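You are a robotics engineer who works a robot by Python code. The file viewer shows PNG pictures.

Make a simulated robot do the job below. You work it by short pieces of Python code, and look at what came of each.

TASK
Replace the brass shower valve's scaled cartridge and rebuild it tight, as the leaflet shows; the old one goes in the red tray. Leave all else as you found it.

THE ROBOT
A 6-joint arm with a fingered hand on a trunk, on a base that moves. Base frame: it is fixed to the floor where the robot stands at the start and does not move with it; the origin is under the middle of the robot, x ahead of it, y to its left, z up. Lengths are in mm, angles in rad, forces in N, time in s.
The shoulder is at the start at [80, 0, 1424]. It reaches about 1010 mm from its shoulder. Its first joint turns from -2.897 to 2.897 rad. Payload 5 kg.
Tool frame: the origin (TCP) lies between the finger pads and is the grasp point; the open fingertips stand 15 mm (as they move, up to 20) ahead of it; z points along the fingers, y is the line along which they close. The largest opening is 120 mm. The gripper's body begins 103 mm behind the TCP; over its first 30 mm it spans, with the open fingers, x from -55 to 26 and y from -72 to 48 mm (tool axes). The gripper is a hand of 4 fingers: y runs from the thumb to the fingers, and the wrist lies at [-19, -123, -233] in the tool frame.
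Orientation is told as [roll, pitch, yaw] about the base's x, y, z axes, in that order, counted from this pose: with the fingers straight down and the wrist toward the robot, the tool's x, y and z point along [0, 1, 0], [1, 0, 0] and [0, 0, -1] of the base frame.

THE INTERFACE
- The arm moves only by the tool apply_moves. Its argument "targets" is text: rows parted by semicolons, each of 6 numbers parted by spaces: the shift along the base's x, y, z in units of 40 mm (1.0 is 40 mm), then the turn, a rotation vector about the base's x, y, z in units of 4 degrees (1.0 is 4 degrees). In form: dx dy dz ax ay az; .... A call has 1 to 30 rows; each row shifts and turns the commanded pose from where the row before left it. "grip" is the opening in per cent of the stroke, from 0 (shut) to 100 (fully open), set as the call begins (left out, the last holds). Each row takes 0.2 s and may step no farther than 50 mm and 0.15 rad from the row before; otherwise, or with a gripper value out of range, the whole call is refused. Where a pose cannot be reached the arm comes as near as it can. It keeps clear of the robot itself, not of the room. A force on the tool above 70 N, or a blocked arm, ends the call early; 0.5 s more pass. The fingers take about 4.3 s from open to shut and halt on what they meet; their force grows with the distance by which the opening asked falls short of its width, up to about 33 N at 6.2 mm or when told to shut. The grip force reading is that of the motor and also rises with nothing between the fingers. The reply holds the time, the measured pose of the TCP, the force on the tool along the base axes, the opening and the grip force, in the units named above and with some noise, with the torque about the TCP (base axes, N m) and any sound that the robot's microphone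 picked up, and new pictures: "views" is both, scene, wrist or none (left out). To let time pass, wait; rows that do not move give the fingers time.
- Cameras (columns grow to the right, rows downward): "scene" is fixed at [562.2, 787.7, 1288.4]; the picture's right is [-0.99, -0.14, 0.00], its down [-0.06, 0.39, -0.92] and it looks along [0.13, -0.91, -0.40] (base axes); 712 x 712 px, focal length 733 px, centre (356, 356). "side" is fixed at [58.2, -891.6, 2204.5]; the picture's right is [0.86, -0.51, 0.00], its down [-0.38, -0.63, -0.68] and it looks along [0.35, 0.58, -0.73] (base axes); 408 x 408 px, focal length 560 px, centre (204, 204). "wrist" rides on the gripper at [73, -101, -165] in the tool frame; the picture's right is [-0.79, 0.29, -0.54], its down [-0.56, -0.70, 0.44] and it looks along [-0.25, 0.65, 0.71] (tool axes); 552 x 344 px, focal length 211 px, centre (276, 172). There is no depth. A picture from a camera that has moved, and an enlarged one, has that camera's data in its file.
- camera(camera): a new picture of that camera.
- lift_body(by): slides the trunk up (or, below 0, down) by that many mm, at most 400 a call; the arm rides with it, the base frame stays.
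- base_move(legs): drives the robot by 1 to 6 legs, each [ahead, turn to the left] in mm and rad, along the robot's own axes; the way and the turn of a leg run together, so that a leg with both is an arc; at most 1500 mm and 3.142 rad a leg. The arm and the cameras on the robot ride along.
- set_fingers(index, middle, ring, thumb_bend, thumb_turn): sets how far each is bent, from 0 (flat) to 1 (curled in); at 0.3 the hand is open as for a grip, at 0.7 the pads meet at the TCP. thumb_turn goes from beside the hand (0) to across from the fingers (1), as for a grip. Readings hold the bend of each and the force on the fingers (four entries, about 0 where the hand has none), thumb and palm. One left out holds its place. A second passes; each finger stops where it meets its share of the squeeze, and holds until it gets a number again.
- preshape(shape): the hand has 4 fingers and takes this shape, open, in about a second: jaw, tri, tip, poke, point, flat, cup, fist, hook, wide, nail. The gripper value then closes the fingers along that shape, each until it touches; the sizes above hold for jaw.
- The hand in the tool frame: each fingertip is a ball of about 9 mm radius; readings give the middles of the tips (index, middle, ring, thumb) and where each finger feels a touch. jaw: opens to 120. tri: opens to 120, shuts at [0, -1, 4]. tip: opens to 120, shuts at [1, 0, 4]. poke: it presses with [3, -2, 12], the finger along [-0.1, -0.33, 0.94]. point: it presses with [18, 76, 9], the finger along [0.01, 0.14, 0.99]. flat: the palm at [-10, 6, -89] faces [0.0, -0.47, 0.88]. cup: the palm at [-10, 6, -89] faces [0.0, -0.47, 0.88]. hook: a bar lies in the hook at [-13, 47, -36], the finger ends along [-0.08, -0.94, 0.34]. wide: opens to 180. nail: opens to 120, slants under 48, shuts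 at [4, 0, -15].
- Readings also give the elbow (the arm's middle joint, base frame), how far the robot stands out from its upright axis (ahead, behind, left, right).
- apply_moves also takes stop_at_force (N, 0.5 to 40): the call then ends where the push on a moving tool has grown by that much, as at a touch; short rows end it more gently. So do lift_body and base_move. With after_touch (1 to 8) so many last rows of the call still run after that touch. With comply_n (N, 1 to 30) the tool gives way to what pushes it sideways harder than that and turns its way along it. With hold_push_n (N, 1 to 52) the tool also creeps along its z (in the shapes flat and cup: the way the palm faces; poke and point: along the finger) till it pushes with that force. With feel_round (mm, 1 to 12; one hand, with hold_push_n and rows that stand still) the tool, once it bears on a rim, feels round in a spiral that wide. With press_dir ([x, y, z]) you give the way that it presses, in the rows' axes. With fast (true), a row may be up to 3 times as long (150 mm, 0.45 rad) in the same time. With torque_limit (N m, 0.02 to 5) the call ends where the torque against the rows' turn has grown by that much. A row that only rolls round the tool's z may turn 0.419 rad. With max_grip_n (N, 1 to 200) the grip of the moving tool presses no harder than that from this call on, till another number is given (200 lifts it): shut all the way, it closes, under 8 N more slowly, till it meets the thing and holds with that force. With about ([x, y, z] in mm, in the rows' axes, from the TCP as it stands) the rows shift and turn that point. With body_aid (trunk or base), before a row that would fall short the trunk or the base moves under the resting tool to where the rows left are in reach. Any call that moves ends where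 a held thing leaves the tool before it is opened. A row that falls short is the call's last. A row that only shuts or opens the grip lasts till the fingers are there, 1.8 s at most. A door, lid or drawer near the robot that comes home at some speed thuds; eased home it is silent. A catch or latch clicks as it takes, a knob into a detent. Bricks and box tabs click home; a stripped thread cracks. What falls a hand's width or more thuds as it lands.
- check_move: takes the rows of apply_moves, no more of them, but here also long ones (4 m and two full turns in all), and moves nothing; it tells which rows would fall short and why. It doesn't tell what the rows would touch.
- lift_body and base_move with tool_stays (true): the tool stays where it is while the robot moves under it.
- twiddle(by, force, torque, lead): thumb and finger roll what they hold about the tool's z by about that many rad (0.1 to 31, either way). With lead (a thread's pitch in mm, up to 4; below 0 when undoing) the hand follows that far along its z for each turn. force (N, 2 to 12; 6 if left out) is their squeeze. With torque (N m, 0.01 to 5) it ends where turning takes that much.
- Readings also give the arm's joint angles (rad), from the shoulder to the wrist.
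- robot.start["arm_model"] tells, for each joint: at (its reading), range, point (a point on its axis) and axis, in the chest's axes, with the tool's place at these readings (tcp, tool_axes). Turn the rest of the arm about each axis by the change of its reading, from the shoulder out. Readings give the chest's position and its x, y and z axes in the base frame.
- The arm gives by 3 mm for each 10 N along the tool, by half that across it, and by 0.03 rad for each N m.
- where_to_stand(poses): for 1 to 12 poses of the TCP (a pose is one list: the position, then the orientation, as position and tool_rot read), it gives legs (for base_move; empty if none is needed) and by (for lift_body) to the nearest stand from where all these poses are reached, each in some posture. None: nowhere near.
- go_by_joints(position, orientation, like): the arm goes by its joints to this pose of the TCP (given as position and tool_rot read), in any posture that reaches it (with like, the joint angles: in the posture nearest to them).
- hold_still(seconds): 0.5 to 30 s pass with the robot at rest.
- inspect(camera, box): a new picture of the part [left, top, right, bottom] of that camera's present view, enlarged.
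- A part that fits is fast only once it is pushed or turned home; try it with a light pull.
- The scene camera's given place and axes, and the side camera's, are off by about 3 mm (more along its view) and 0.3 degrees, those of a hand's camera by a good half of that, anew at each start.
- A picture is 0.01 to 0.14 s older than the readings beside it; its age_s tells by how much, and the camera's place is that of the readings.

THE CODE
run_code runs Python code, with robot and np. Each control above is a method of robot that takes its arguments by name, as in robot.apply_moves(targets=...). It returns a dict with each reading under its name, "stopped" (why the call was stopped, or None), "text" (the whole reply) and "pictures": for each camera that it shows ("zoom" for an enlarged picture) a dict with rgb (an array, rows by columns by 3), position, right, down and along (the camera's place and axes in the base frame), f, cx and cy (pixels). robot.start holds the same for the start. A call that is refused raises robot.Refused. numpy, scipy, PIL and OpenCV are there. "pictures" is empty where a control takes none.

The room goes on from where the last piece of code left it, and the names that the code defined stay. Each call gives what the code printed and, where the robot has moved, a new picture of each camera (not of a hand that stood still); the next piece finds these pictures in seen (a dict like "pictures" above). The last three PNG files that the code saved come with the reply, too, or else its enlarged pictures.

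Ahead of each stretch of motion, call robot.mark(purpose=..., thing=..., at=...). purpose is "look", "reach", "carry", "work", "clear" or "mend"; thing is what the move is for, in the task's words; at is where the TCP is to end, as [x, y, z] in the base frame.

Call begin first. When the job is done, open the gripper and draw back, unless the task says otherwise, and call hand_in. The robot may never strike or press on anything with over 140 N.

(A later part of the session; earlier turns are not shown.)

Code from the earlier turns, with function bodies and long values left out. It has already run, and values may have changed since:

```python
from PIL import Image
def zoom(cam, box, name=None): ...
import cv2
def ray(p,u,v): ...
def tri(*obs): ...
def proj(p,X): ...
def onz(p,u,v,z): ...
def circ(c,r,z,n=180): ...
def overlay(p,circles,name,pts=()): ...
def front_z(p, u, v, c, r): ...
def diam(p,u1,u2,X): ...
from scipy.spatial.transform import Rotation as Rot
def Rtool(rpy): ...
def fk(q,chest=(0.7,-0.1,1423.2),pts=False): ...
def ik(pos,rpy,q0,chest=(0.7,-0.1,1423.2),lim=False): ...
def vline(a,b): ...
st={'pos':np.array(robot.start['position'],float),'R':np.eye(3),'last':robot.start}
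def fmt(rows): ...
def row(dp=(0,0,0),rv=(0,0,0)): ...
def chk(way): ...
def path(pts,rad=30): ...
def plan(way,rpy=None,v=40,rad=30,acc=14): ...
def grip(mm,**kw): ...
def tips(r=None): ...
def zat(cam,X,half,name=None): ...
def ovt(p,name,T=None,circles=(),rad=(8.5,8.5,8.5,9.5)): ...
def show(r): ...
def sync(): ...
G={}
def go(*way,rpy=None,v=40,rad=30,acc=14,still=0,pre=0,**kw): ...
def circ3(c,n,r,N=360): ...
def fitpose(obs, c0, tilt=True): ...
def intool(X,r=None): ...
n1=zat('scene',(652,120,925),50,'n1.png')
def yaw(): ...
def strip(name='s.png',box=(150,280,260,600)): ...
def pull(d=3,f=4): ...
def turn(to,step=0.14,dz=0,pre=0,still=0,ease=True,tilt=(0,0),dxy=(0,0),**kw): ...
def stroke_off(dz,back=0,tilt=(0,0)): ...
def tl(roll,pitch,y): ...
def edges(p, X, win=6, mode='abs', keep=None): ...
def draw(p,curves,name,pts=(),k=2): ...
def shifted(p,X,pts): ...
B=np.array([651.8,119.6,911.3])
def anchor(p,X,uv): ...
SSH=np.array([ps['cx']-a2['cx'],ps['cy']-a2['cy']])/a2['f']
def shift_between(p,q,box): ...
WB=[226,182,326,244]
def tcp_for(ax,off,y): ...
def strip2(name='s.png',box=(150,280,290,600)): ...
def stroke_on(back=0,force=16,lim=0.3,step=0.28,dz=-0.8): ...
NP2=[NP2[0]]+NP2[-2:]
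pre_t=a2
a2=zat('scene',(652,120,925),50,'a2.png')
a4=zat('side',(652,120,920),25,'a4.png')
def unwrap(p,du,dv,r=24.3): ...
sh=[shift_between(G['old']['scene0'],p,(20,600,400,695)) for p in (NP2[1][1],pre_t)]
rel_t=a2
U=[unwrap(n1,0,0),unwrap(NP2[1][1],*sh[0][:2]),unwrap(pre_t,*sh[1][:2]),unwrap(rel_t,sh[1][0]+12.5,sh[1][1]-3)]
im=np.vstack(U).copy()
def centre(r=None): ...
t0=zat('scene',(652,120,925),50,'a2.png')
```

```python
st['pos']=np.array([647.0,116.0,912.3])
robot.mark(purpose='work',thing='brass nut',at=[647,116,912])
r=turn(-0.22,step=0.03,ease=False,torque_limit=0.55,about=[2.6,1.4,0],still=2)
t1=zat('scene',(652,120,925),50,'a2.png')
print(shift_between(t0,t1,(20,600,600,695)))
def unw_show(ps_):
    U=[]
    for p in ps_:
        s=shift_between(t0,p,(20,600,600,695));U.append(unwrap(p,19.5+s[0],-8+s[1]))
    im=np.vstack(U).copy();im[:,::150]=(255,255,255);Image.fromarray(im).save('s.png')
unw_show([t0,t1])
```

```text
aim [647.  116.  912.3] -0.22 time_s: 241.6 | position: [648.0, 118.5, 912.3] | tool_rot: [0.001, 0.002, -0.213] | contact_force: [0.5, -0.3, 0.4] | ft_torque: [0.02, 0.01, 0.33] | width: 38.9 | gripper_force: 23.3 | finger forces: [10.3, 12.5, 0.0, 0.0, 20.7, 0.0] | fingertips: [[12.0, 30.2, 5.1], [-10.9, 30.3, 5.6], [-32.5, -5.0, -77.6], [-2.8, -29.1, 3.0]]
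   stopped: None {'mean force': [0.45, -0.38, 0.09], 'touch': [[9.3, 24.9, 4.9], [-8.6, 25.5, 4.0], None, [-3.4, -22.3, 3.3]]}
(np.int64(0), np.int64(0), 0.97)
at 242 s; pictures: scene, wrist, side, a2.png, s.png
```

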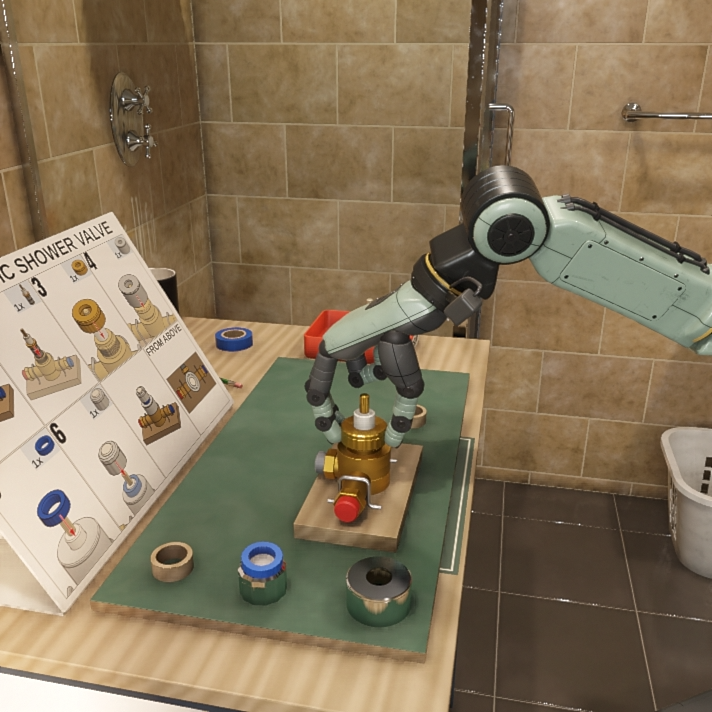

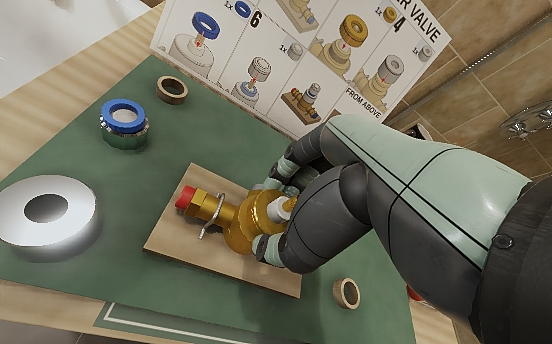

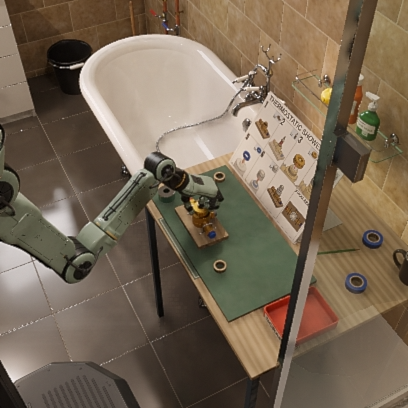

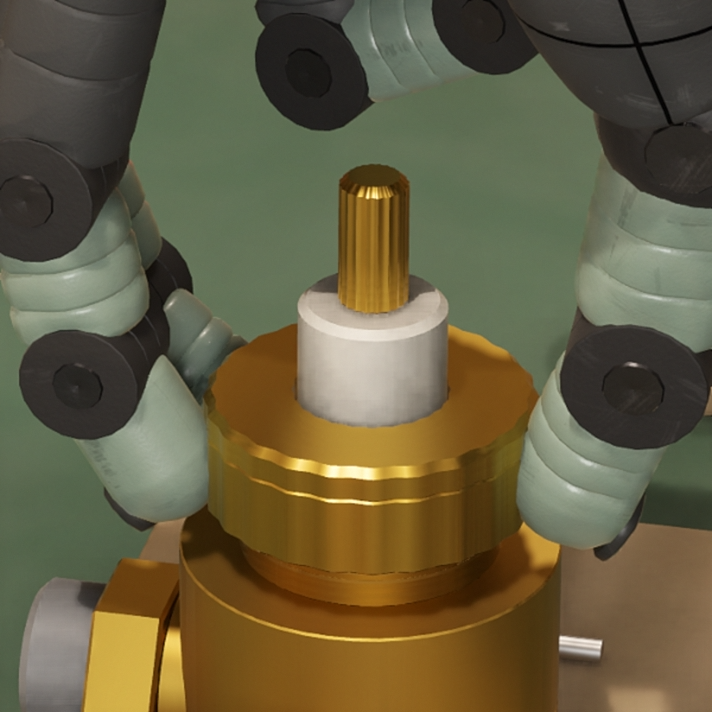

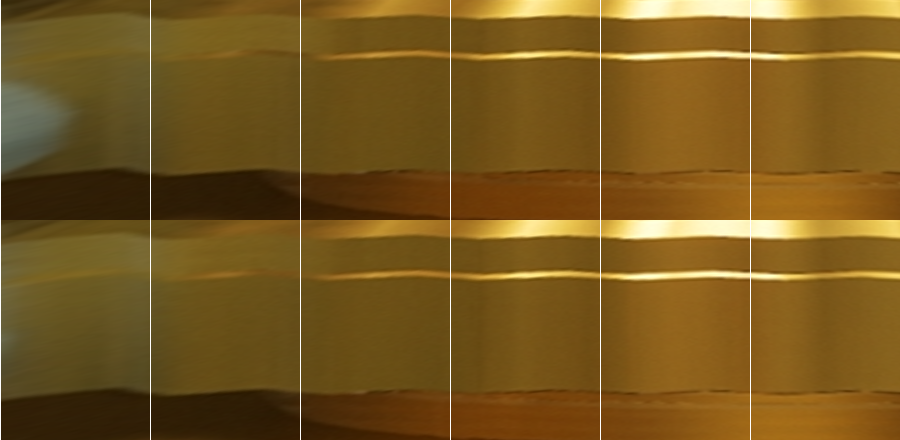

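```python
r=turn(-0.31,step=0.03,ease=False,torque_limit=0.3,about=[1.5,0,0],still=2)
t2=zat('scene',(652,120,925),50,'a2.png')
print(shift_between(t0,t2,(20,600,600,695)))
unw_show([t0,t1,t2])
```

```text
aim [647.  116.  912.3] -0.31 time_s: 243.2 | position: [647.7, 118.8, 912.0] | tool_rot: [0.0, -0.004, -0.302] | contact_force: [1.1, 1.2, 0.5] | ft_torque: [0.01, 0.0, 0.45] | width: 39.3 | gripper_force: 22.8 | finger forces: [12.2, 11.1, 0.0, 0.0, 22.2, 0.0] | fingertips: [[11.8, 30.0, 4.1], [-11.6, 30.1, 5.0], [-32.5, -5.0, -77.6], [1.5, -29.3, 2.6]]
   stopped: None {'mean force': [2.12, 2.3, 0.07], 'touch': [[9.6, 25.1, 4.2], [-8.5, 25.7, 5.8], None, [0.4, -22.8, 2.9]]}
(np.int64(0), np.int64(0), 0.96)
at 243 s; pictures: scene, wrist, side, a2.png, s.png
```

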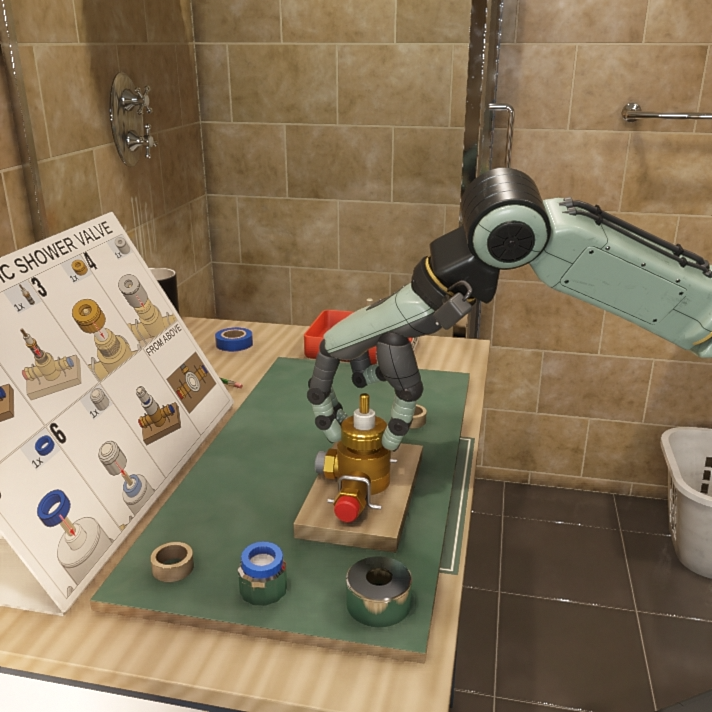

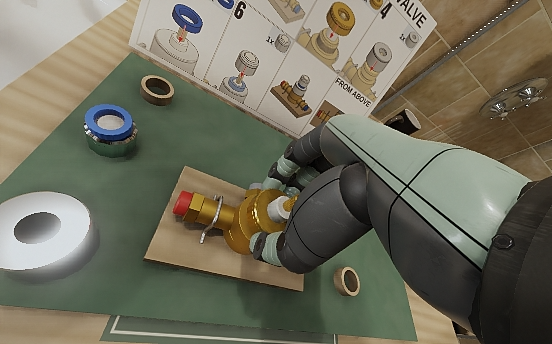

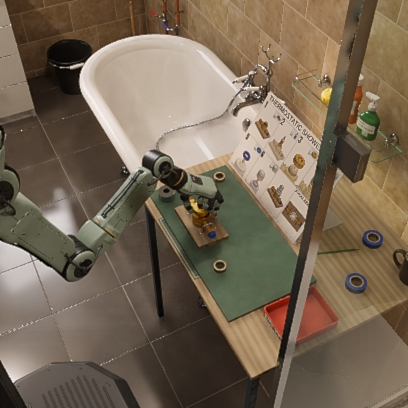

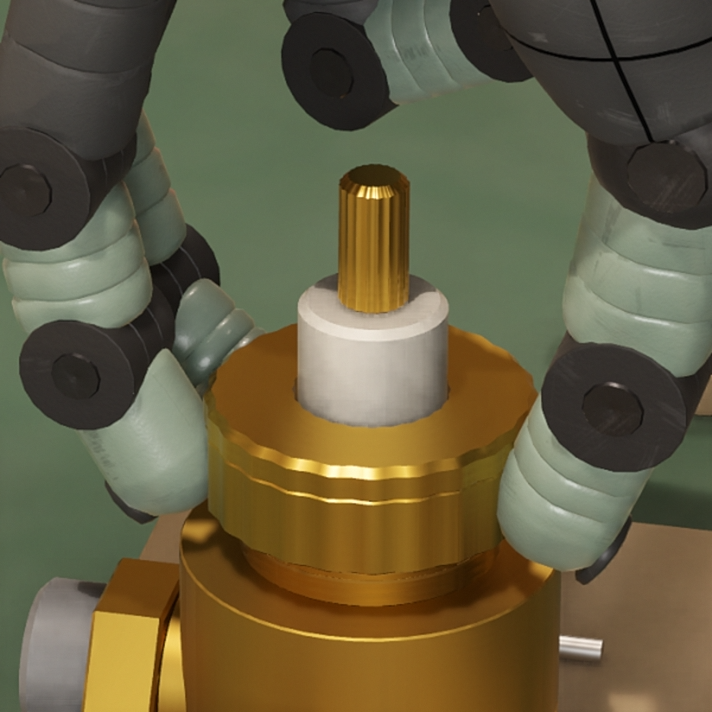

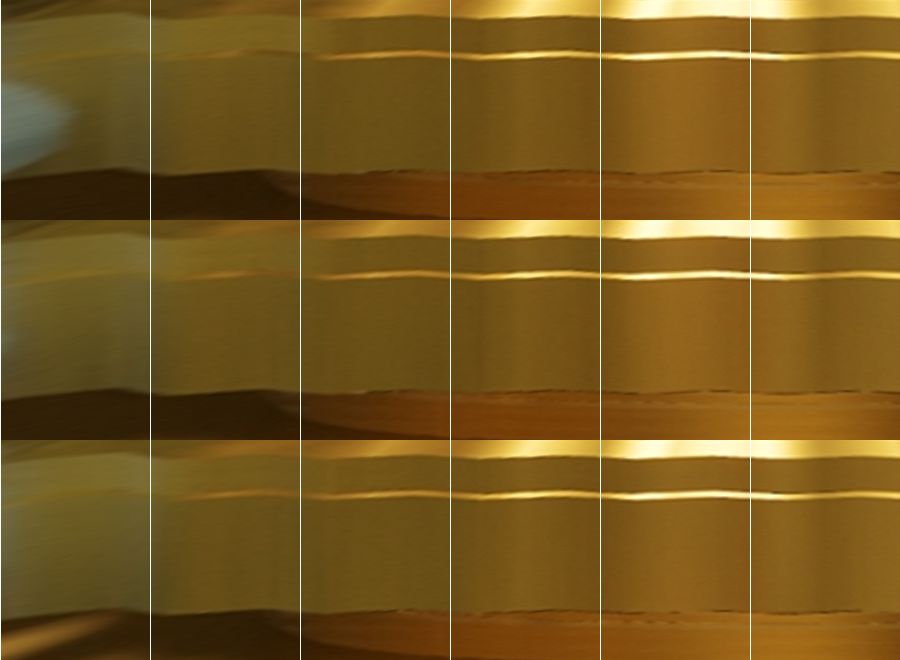

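```python
st['pos']=np.array([647.2,117.3,912.2]);st['R']=Rot.from_euler('z',-0.314).as_matrix()
robot.mark(purpose='clear',thing='brass nut',at=[647,117,980])
grip(62)
robot.mark(purpose='reach',thing='chrome sleeve',at=[614.5,283.3,855])
go((648,117.3,1003),(614.3,283.2,985),(614.3,283.2,854.5),rpy=[0,0,0],rad=34,acc=10,v=36,grip=74/1.2)
a1=zat('scene',(616,283,850),70,'a1.png');a3=zoom('wrist',[216,176,346,257],'a3.png')
```

```text
time_s: 244.7 | position: [647.8, 118.1, 912.3] | tool_rot: [0.0, 0.0, -0.316] | contact_force: [-0.2, 0.1, 0.2] | ft_torque: [0.0, 0.04, 0.01] | width: 62.5 | gripper_force: 0.1 | finger forces: [0.0, 0.1, 0.0, 0.0, 0.0, 0.0] | fingertips: [[11.2, 39.8, 5.1], [-11.3, 40.7, 3.9], [-33.2, -8.3, -67.1], [0.0, -41.9, 2.3]]
   stopped: None {'mean force': [0.4, 0.18, -0.06]}
aim [614.3 283.2 854.5] time_s: 247.8 | position: [614.5, 282.0, 854.9] | tool_rot: [-0.005, 0.001, -0.002] | contact_force: [-1.0, -0.6, 0.3] | ft_torque: [0.0, 0.02, 0.0] | width: 72.2 | gripper_force: 0.0 | finger forces: [0.0, 0.0, 0.0, 0.0, 0.0, 0.0] | fingertips: [[10.5, 45.7, 5.2], [-11.3, 46.1, 4.3], [-33.3, -9.7, -65.2], [-0.2, -46.9, 3.2]]
at 248 s; pictures: scene, wrist, side, a1.png, a3.png
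```

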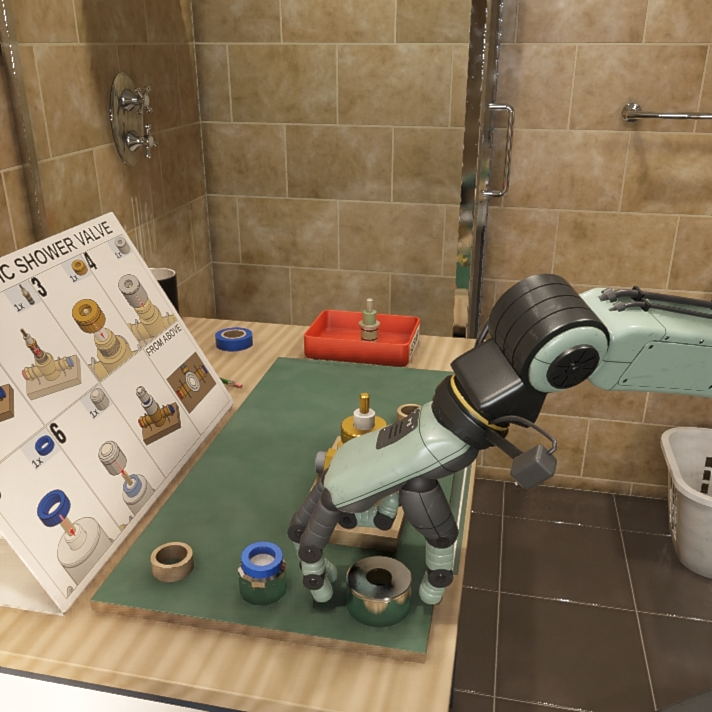

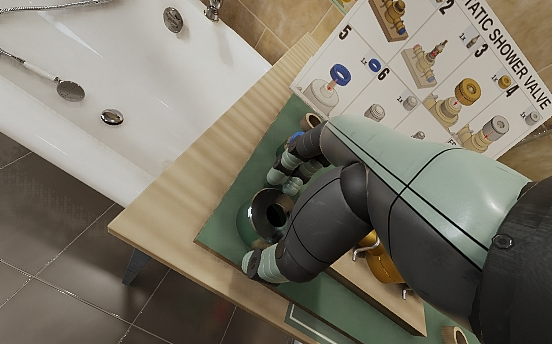

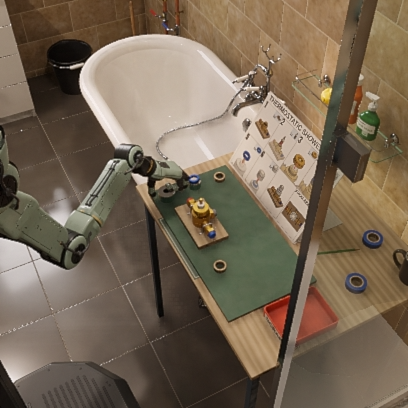

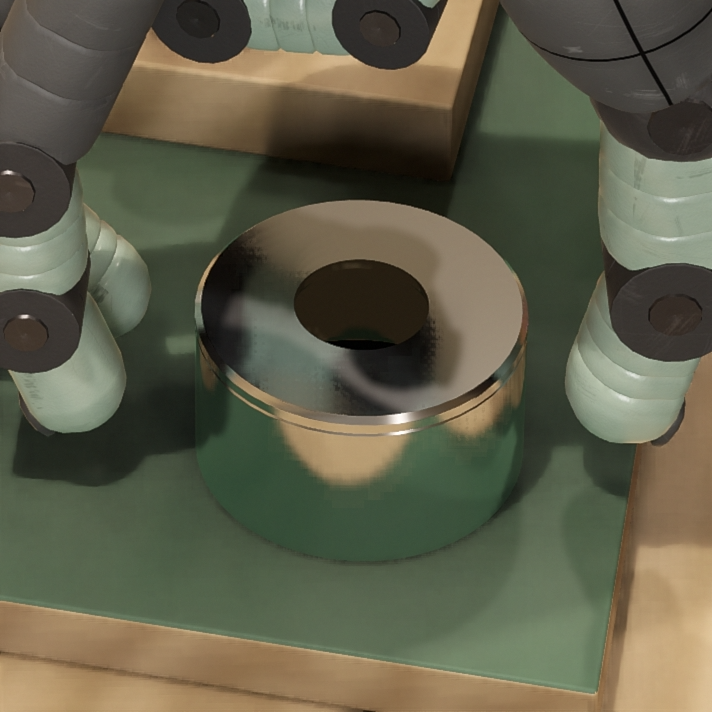

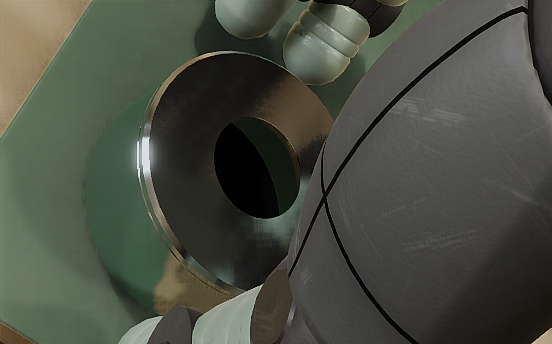

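```python
r=grip(0,max_grip_n=16);c=centre();print(c)
sl_ref=zoom('wrist',WB)
AX=np.array([649.2,117.2])
T=tcp_for(AX,(-0.3,-1.7),0);print(T)
robot.mark(purpose='carry',thing='chrome sleeve',at=[*T,917])
go((614.3,283.2,990),(*T,1016),(*T,946),rad=28,acc=8,v=36)
a2=zat('scene',(652,120,925),50,'a2.png');a3=zoom('wrist',WB,'a3.png');a4=zat('side',(650,117,935),17)
Image.fromarray(a4['rgb']).resize((816,816),Image.LANCZOS).save('a4.png');print(centre())
```

```text
time_s: 249.7 | position: [614.3, 281.7, 854.9] | tool_rot: [-0.005, 0.001, -0.002] | contact_force: [0.2, 1.0, 0.0] | ft_torque: [-0.02, 0.0, 0.0] | width: 47.8 | gripper_force: 16.4 | finger forces: [7.9, 7.6, 0.0, 0.0, 15.8, 0.0] | fingertips: [[12.2, 30.9, 4.4], [-11.3, 32.1, 4.0], [-33.5, -7.9, -70.9], [0.6, -37.2, 3.4]]
   stopped: None {'mean force': [0.0, 0.1, 0.02], 'touch': [[9.5, 25.3, 5.0], [-9.1, 25.4, 4.8], None, [0.2, -30.5, 2.9]]}
(array([ 0.05, -1.8 ]), np.float64(28.699699778086195), array([612.5 , 281.74]))
[650.9 117.5]
aim [650.9 117.5 946. ] time_s: 252.9 | position: [651.5, 117.8, 946.1] | tool_rot: [-0.002, -0.002, -0.003] | contact_force: [0.4, 0.8, -1.0] | ft_torque: [0.01, -0.02, 0.03] | width: 47.7 | gripper_force: 16.4 | finger forces: [8.0, 7.6, 0.0, 0.0, 15.7, 0.0] | fingertips: [[12.2, 30.9, 4.4], [-11.0, 31.5, 3.5], [-33.9, -6.4, -77.9], [0.6, -37.2, 3.4]]
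   stopped: None {'touch': [[8.5, 25.2, 4.9], [-8.6, 26.1, 4.2], None, [1.4, -30.5, 3.5]]}
(array([-1.5 , -1.83]), np.float64(28.817599072282892), array([649.68, 116.3 ]))
at 253 s; pictures: scene, wrist, side, a2.png, a3.png, a4.png
```

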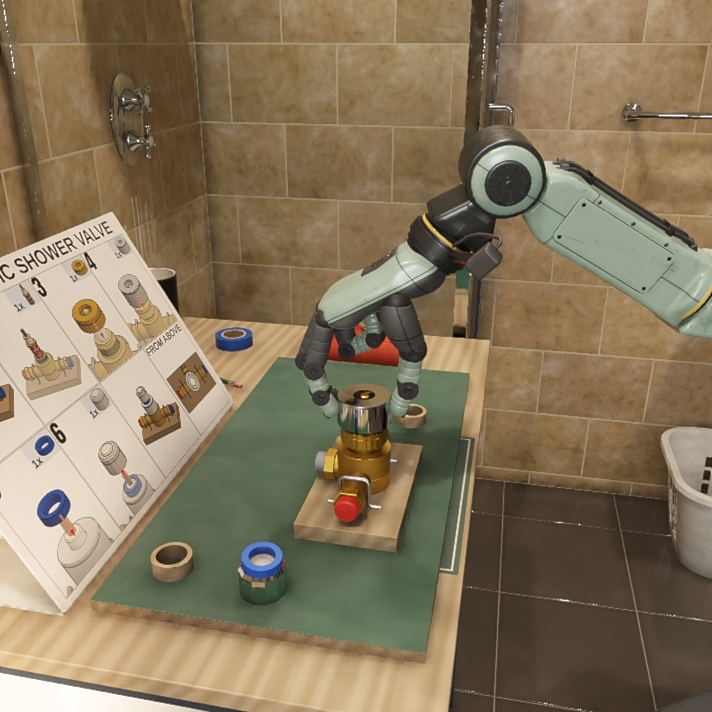

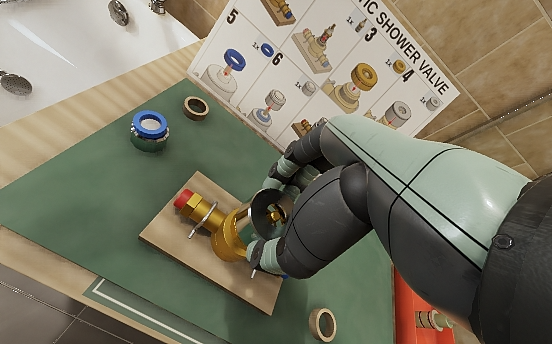

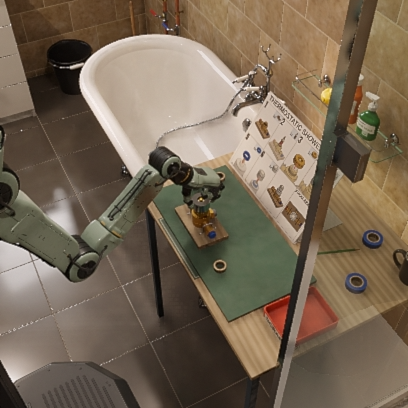

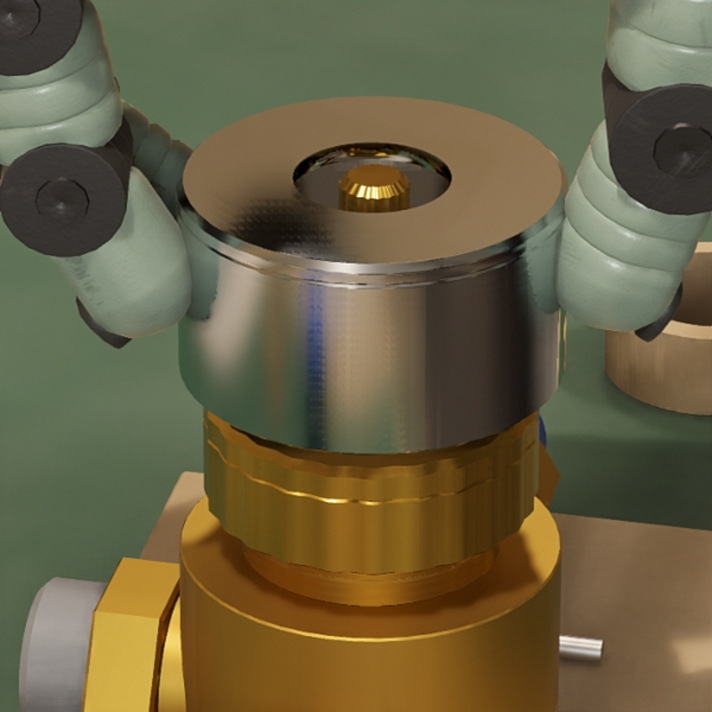

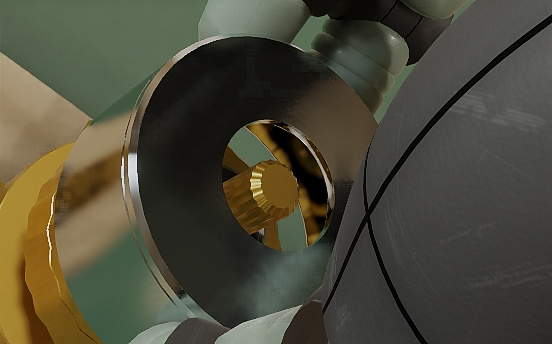

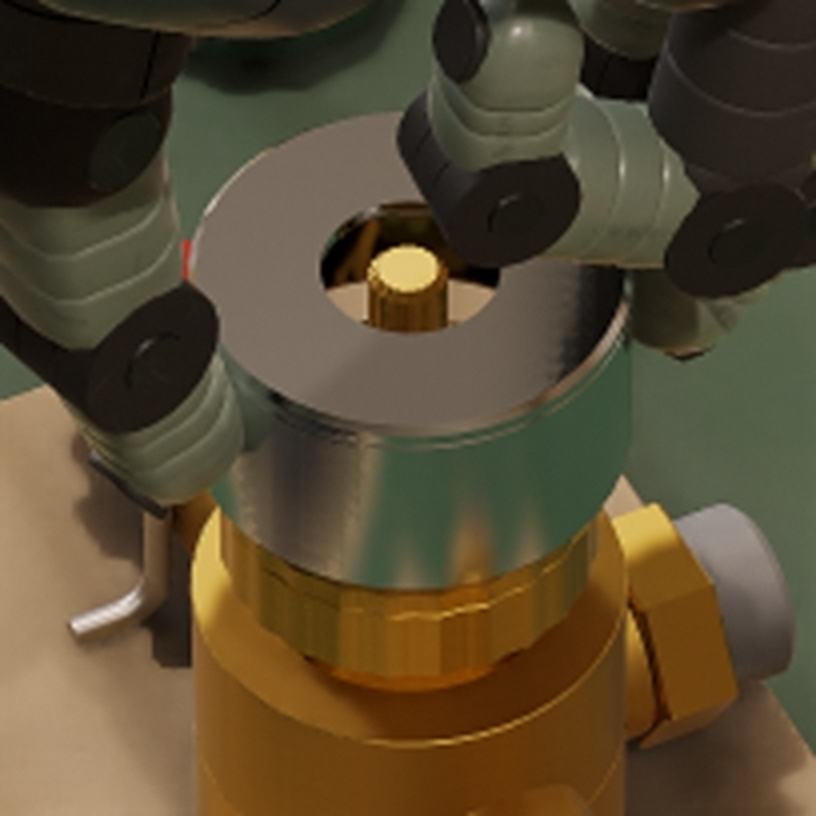

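```python
r=go((650.9,117.8,922),v=3,acc=2.5,stop_at_force=5)
if not r['stopped']:
    robot.mark(purpose='work',thing='chrome sleeve',at=[650.9,117.8,917])
    r=go((650.9,117.8,911),v=1.6,acc=1.6,stop_at_force=14)
a2=zat('scene',(652,120,925),50,'a2.png');a3=zoom('wrist',[216,176,346,257],'a3.png')
```

```text
aim [650.9 117.8 922. ] time_s: 255.2 | position: [651.2, 117.7, 923.2] | tool_rot: [-0.002, -0.002, -0.003] | contact_force: [-0.3, -0.7, -0.1] | ft_torque: [-0.01, 0.03, 0.01] | width: 47.7 | gripper_force: 16.3 | finger forces: [7.9, 7.6, 0.0, 0.1, 15.8, 0.0] | fingertips: [[12.2, 30.9, 4.4], [-11.0, 31.5, 3.5], [-33.9, -6.4, -77.9], [0.6, -37.2, 3.4]]
   stopped: None {'touch': [[9.1, 25.0, 4.8], [-8.3, 25.1, 4.0], None, [1.5, -30.4, 2.8]]}
aim [650.9 117.8 911. ] time_s: 256.8 | position: [651.8, 116.9, 916.3] | tool_rot: [-0.002, -0.003, -0.003] | contact_force: [-0.9, -0.4, 7.1] | ft_torque: [-0.01, 0.06, -0.02] | width: 47.1 | gripper_force: 15.5 | finger forces: [7.8, 7.5, 0.0, 0.1, 16.4, 0.0] | fingertips: [[12.2, 30.9, 4.4], [-11.0, 31.5, 3.5], [-33.9, -6.4, -77.9], [0.7, -36.6, 2.4]]
   stopped: None {'touch': [[8.5, 24.4, 5.6], [-8.7, 25.3, 3.4], None, [2.3, -30.3, 3.9]], 'heard': 'snap'}
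at 257 s; pictures: scene, wrist, side, a2.png, a3.png
```

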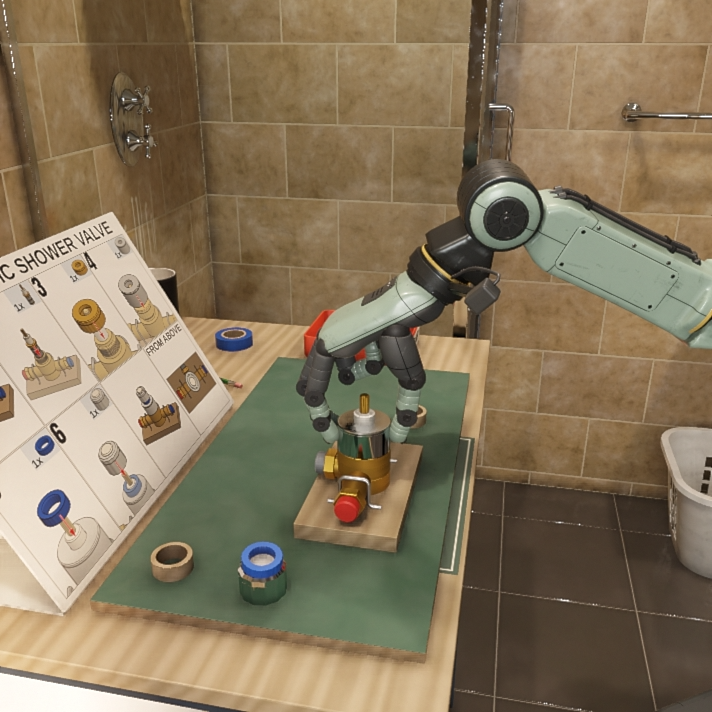

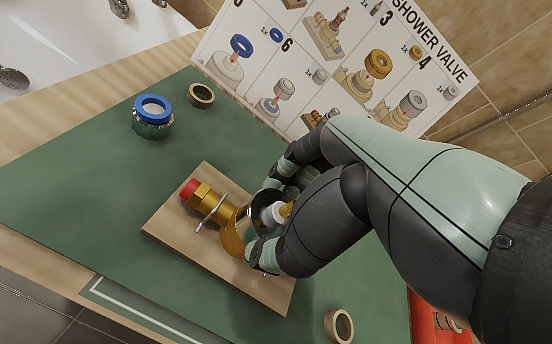

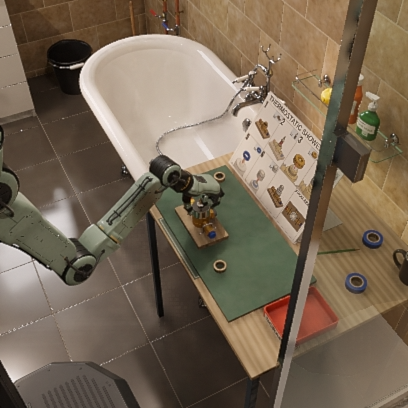

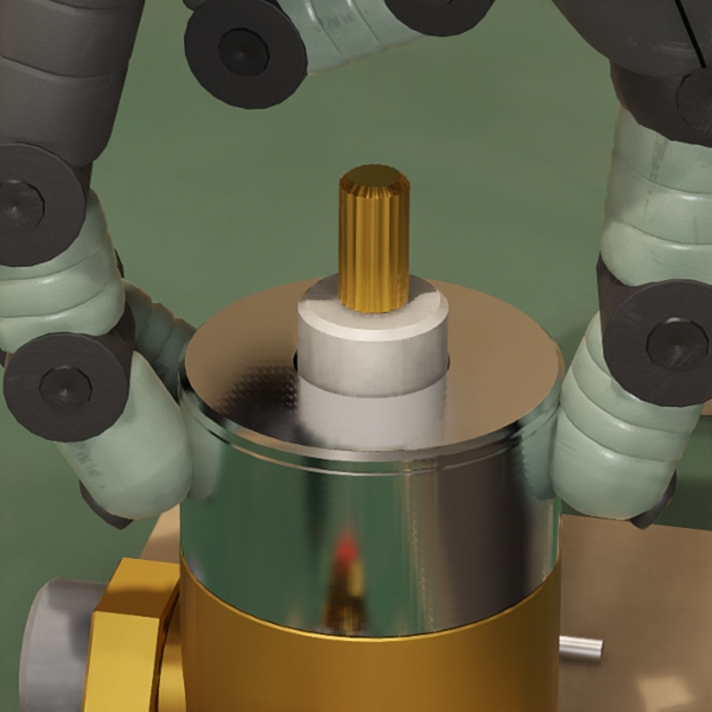

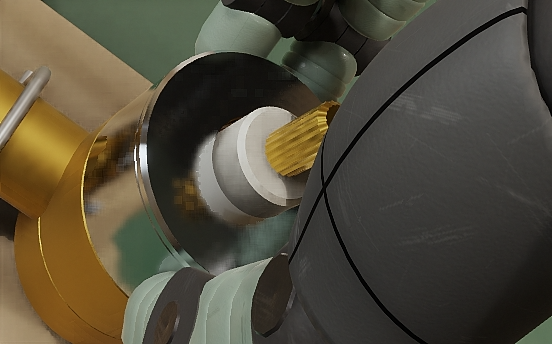

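```python
s0=a2
r=go((650.9,117.8,917.0),v=1.5,acc=1.5,still=2)
a2=zat('scene',(652,120,925),50,'a2.png');print(shift_between(s0,a2,(230,400,520,490)))
```

```text
aim [650.9 117.8 917. ] time_s: 258.1 | position: [651.8, 116.0, 917.2] | tool_rot: [-0.005, 0.002, 0.0] | contact_force: [0.2, 0.6, -1.4] | ft_torque: [0.04, 0.03, -0.02] | width: 46.3 | gripper_force: 16.6 | finger forces: [8.1, 7.8, 0.0, 0.0, 15.5, 0.1] | fingertips: [[12.2, 30.9, 4.4], [-11.0, 31.5, 3.5], [-33.9, -6.4, -77.9], [0.2, -37.0, 3.6]]
   stopped: None {'mean force': [0.58, -0.12, -0.87], 'touch': [[9.1, 25.5, 5.2], [-8.5, 25.5, 5.0], None, [1.0, -30.0, 4.1]]}
(np.int64(0), np.int64(0), 0.98)
at 258 s; pictures: scene, wrist, side, a2.png
```

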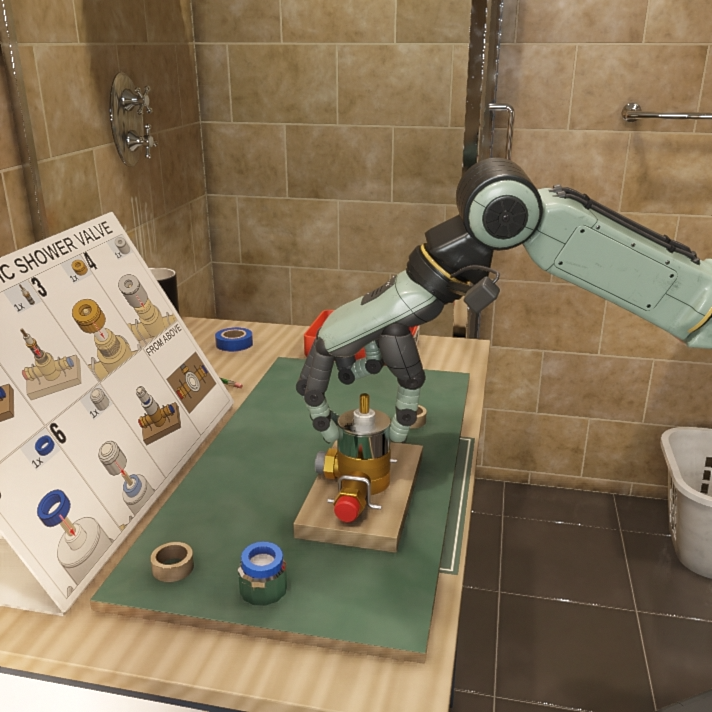

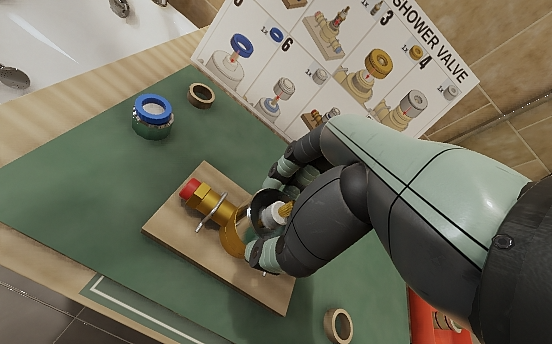

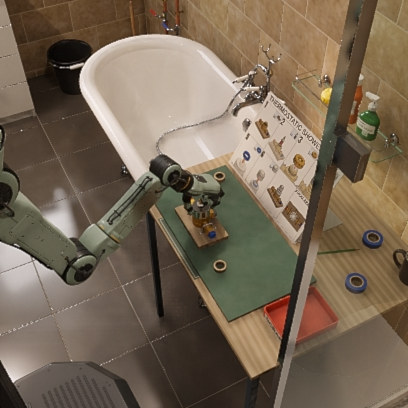

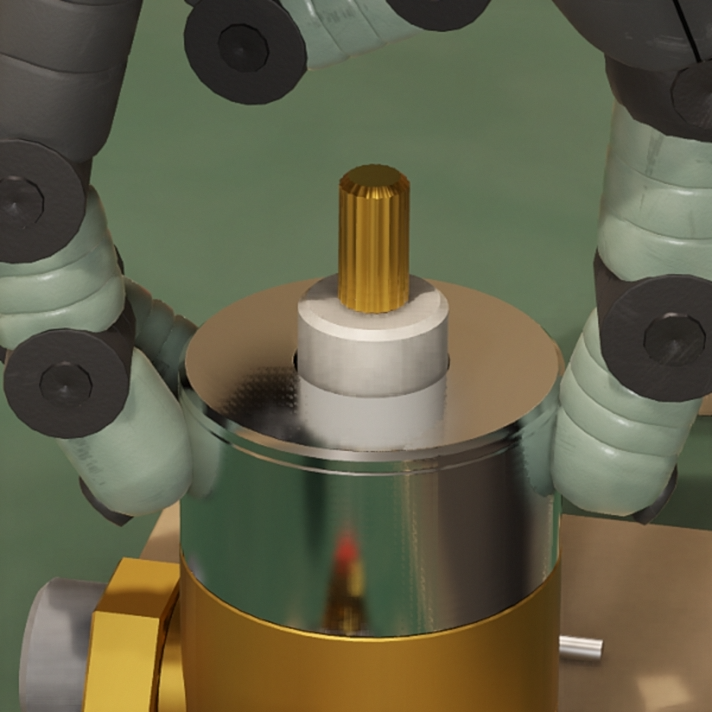

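```python
r=go((650.9,117.8,918.3),v=0.45,acc=0.45,still=2)
a2=zat('scene',(652,120,925),50,'a2.png');print(shift_between(s0,a2,(230,400,520,490)))
k3=zat('scene',(720,280,860),60,'k3.png');k4=zat('wrist',(720,280,865),46,'k4.png')
```

```text
aim [650.9 117.8 918.3] time_s: 259.2 | position: [651.9, 116.0, 917.2] | tool_rot: [-0.005, 0.0, -0.001] | contact_force: [-0.3, 1.1, -3.4] | ft_torque: [-0.01, -0.01, -0.07] | width: 46.5 | gripper_force: 16.2 | finger forces: [7.6, 7.5, 0.1, 0.0, 15.7, 0.0] | fingertips: [[12.2, 30.9, 4.4], [-11.0, 31.5, 3.5], [-33.9, -6.4, -77.9], [0.2, -37.0, 3.6]]
   stopped: None {'mean force': [-0.48, 0.72, -2.71], 'touch': [[9.5, 24.2, 5.0], [-9.6, 25.1, 3.5], None, [0.3, -30.1, 3.5]]}
(np.int64(0), np.int64(0), 0.98)
at 259 s; pictures: scene, wrist, side, a2.png, k3.png, k4.png
```

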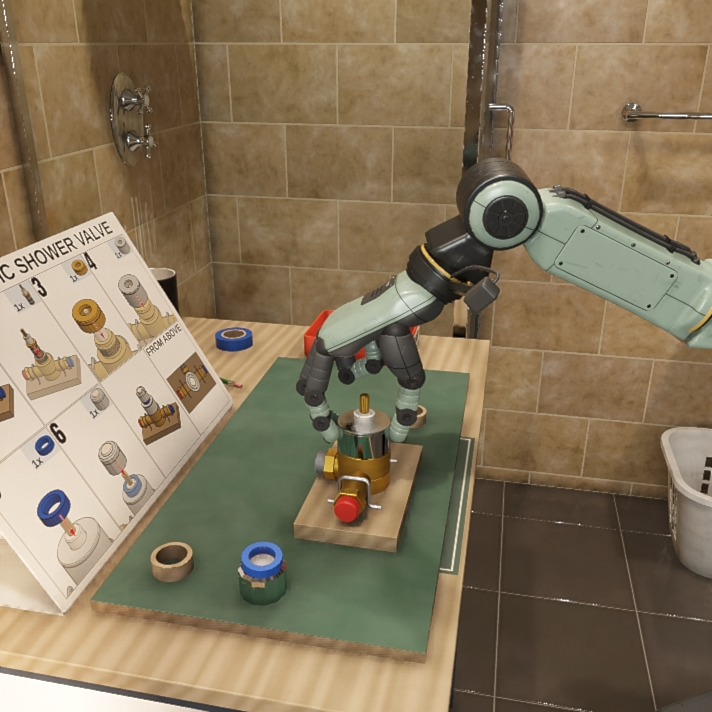

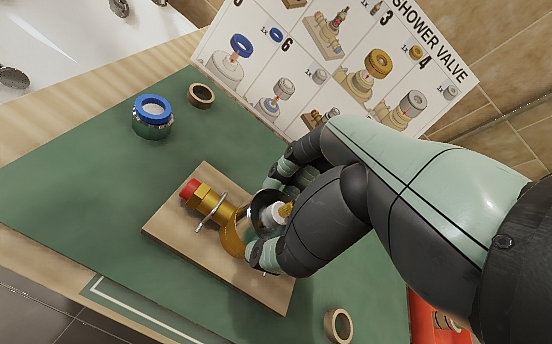

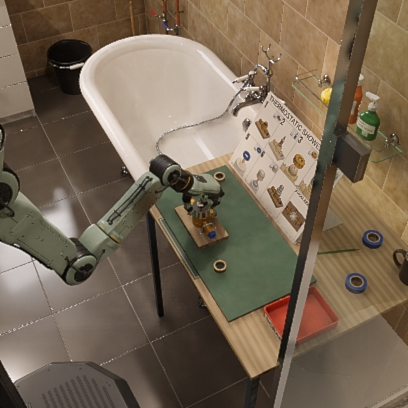

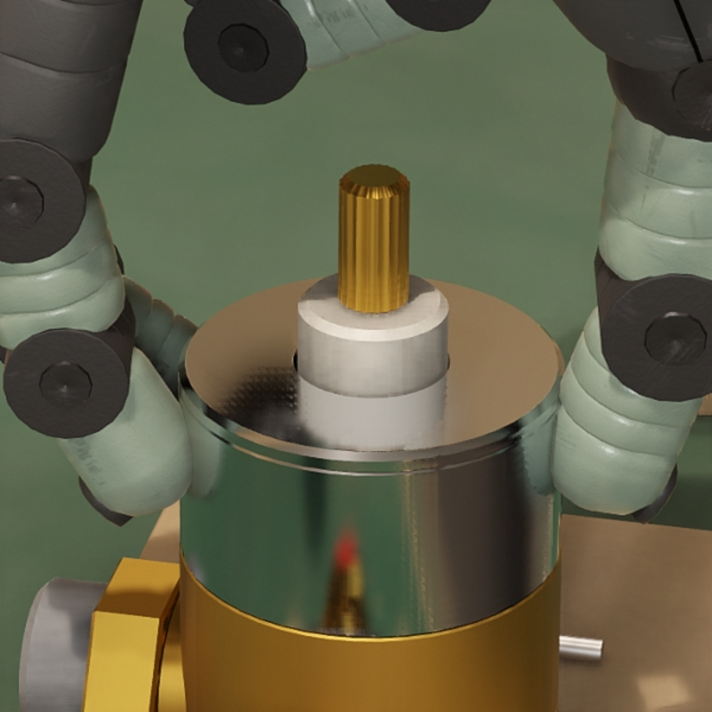

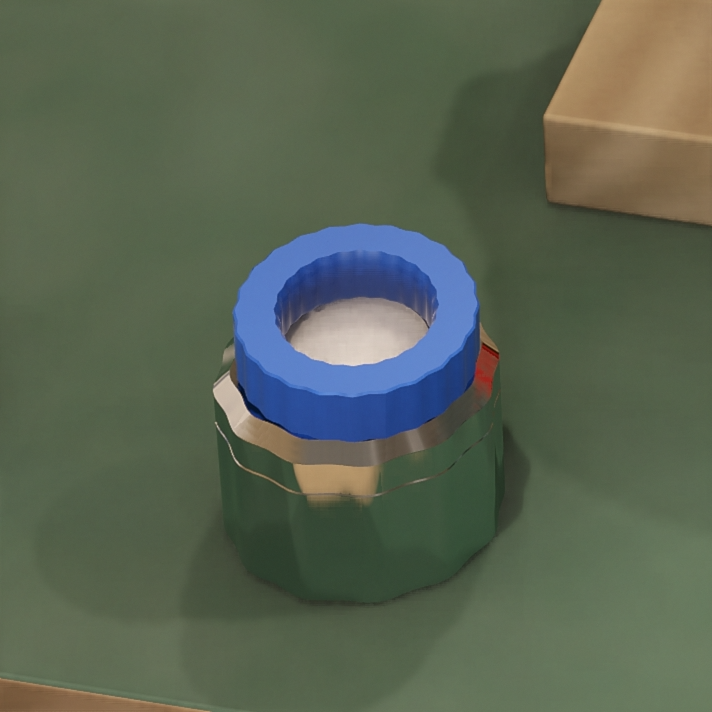

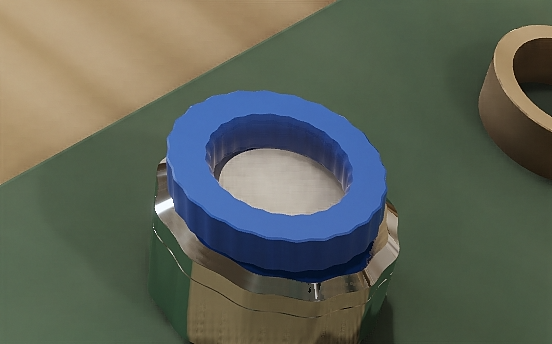

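```python
print(tri((k3,357,309),(k4,278,165)))
robot.mark(purpose='clear',thing='chrome sleeve',at=[651,118,980])
grip(66)
st['pos']+=np.array([0.4,-0.5,0.2])
robot.mark(purpose='reach',thing='blue ring',at=[718.8,279.3,873.5])
go((651,117.3,1003),(718.8,279.3,985),(718.8,279.3,890),rpy=[0.002,-0.03,0],rad=34,acc=11,v=36)
go((718.8,279.3,873.4),v=6,acc=3,grip=48/1.2)
a1=zat('scene',(720,280,866),60,'a1.png');a3=zoom('wrist',WB,'a3.png')
```

```text
(array([719.1, 279.6, 868.6]), [0.3, 0.3])
time_s: 260.8 | position: [650.9, 116.2, 918.3] | tool_rot: [-0.004, -0.001, -0.002] | contact_force: [-0.1, 1.0, -0.3] | ft_torque: [0.02, -0.03, 0.02] | width: 66.8 | gripper_force: 0.0 | finger forces: [0.0, 0.1, 0.0, 0.0, 0.0, 0.1] | fingertips: [[11.3, 42.2, 5.0], [-10.3, 43.3, 4.8], [-32.9, -7.0, -66.4], [0.1, -43.4, 4.3]]
   stopped: None {'mean force': [0.06, 0.17, -0.8]}
aim [718.8 279.3 890. ] time_s: 263.7 | position: [718.6, 278.9, 890.8] | tool_rot: [-0.002, -0.026, -0.003] | contact_force: [0.0, 0.9, 0.1] | ft_torque: [0.02, 0.02, 0.03] | width: 66.8 | gripper_force: 0.0 | finger forces: [0.0, 0.0, 0.0, 0.0, 0.0, 0.0] | fingertips: [[11.3, 42.2, 5.0], [-10.3, 43.3, 4.8], [-32.5, -8.6, -64.8], [0.1, -43.4, 4.3]]
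aim [718.8 279.3 873.4] time_s: 264.9 | position: [717.5, 278.5, 873.8] | tool_rot: [-0.003, -0.034, -0.003] | contact_force: [0.2, -0.1, -0.2] | ft_torque: [0.03, -0.01, 0.0] | width: 46.8 | gripper_force: 0.0 | finger forces: [0.0, 0.1, 0.0, 0.0, 0.0, 0.0] | fingertips: [[10.7, 33.3, 4.7], [-10.8, 32.6, 5.6], [-32.5, -8.6, -64.8], [0.5, -34.4, 4.6]]
at 265 s; pictures: scene, wrist, side, a1.png, a3.png
```

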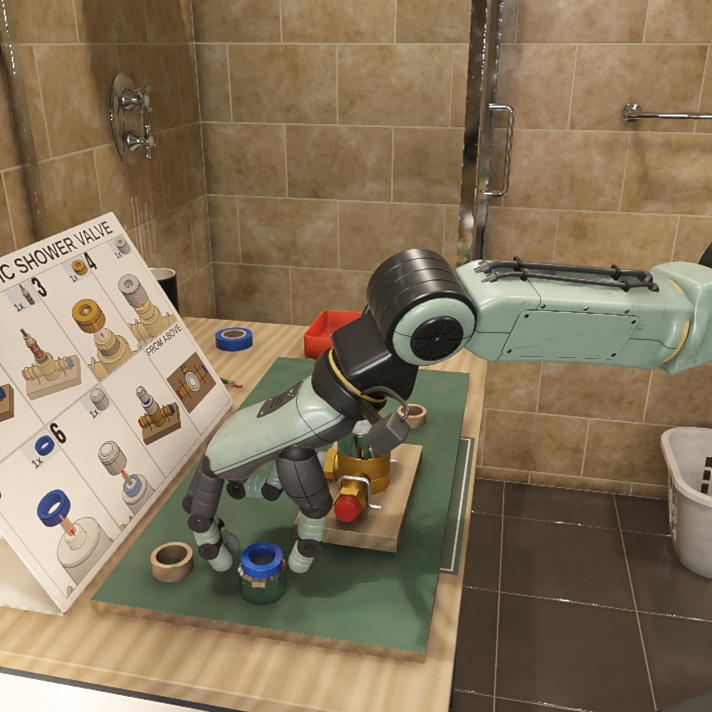

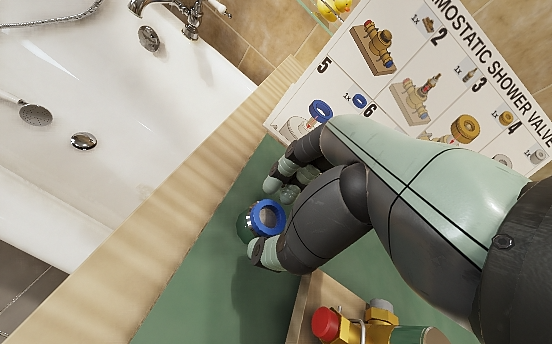

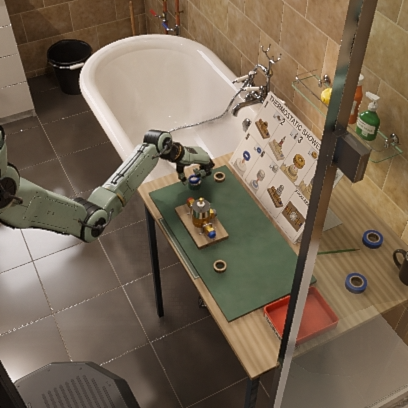

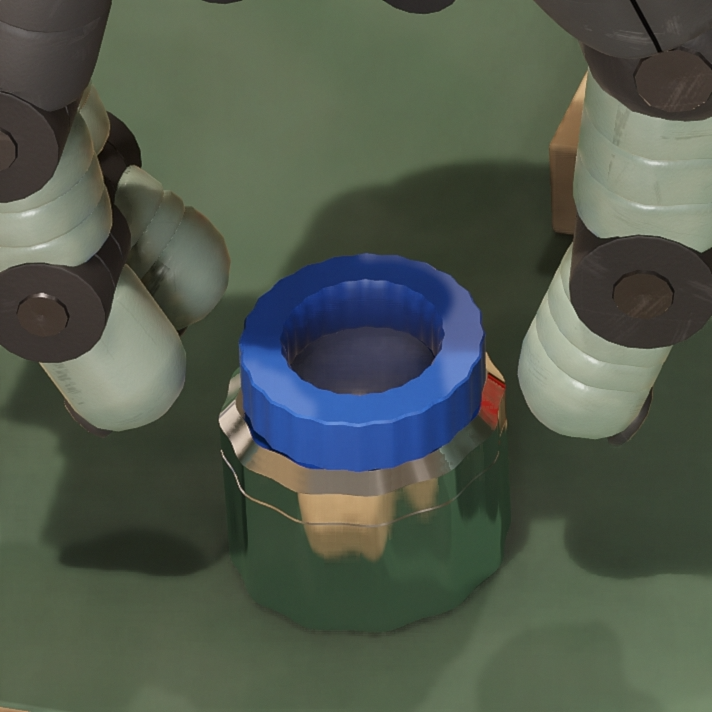

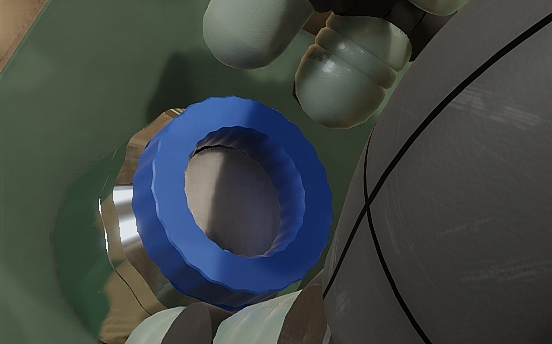

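```python
print('ring top',tri((a1,362,338),(a3,243,194)))
print('index',tri((a1,127,373),(a3,241,31)),'middle',tri((a1,175,266),(a3,335,88)))
print(tips())
o,d=ray(a1,586,372);print('thumb',o+d*(279-o[1])/d[1])
```

```text
ring top (array([718.3, 281.9, 870.3]), [0.6, 0.6])
index (array([751.1, 292.4, 868.1]), [1.0, 1.0]) middle (array([750.4, 270.6, 870.7]), [1.0, 1.0])
[[750.97 289.09 870.2 ]
 [750.24 267.58 869.34]
 [706.6  246.23 938.37]
 [683.28 279.09 868.03]]
thumb [685.6  279.   866.03]
at 265 s; pictures: none, as the robot has not moved
```

```python
go(st['pos']+[0.3,0,-1.1],v=0.4,acc=0.4,grip=0,max_grip_n=4,still=6)
a1=zat('scene',(720,280,866),60,'a1.png');a3=zoom('wrist',WB,'a3.png')
```

```text
aim [719.1 279.3 872.3] time_s: 267.9 | position: [719.5, 279.9, 873.4] | tool_rot: [-0.003, -0.035, -0.004] | contact_force: [-0.2, 0.2, 1.5] | ft_torque: [-0.03, -0.04, 0.04] | width: 28.9 | gripper_force: 3.3 | finger forces: [2.2, 2.3, 0.0, 0.1, 3.2, 0.0] | fingertips: [[10.3, 22.1, 4.8], [-10.6, 20.4, 4.7], [-33.9, -6.0, -71.8], [1.0, -27.3, 3.4]]
   stopped: None {'mean force': [0.8, -0.11, 1.48], 'touch': [[8.7, 14.9, 5.3], [-7.1, 13.9, 8.4], None, [1.2, -19.5, 3.6]]}
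at 268 s; pictures: scene, wrist, side, a1.png, a3.png
```

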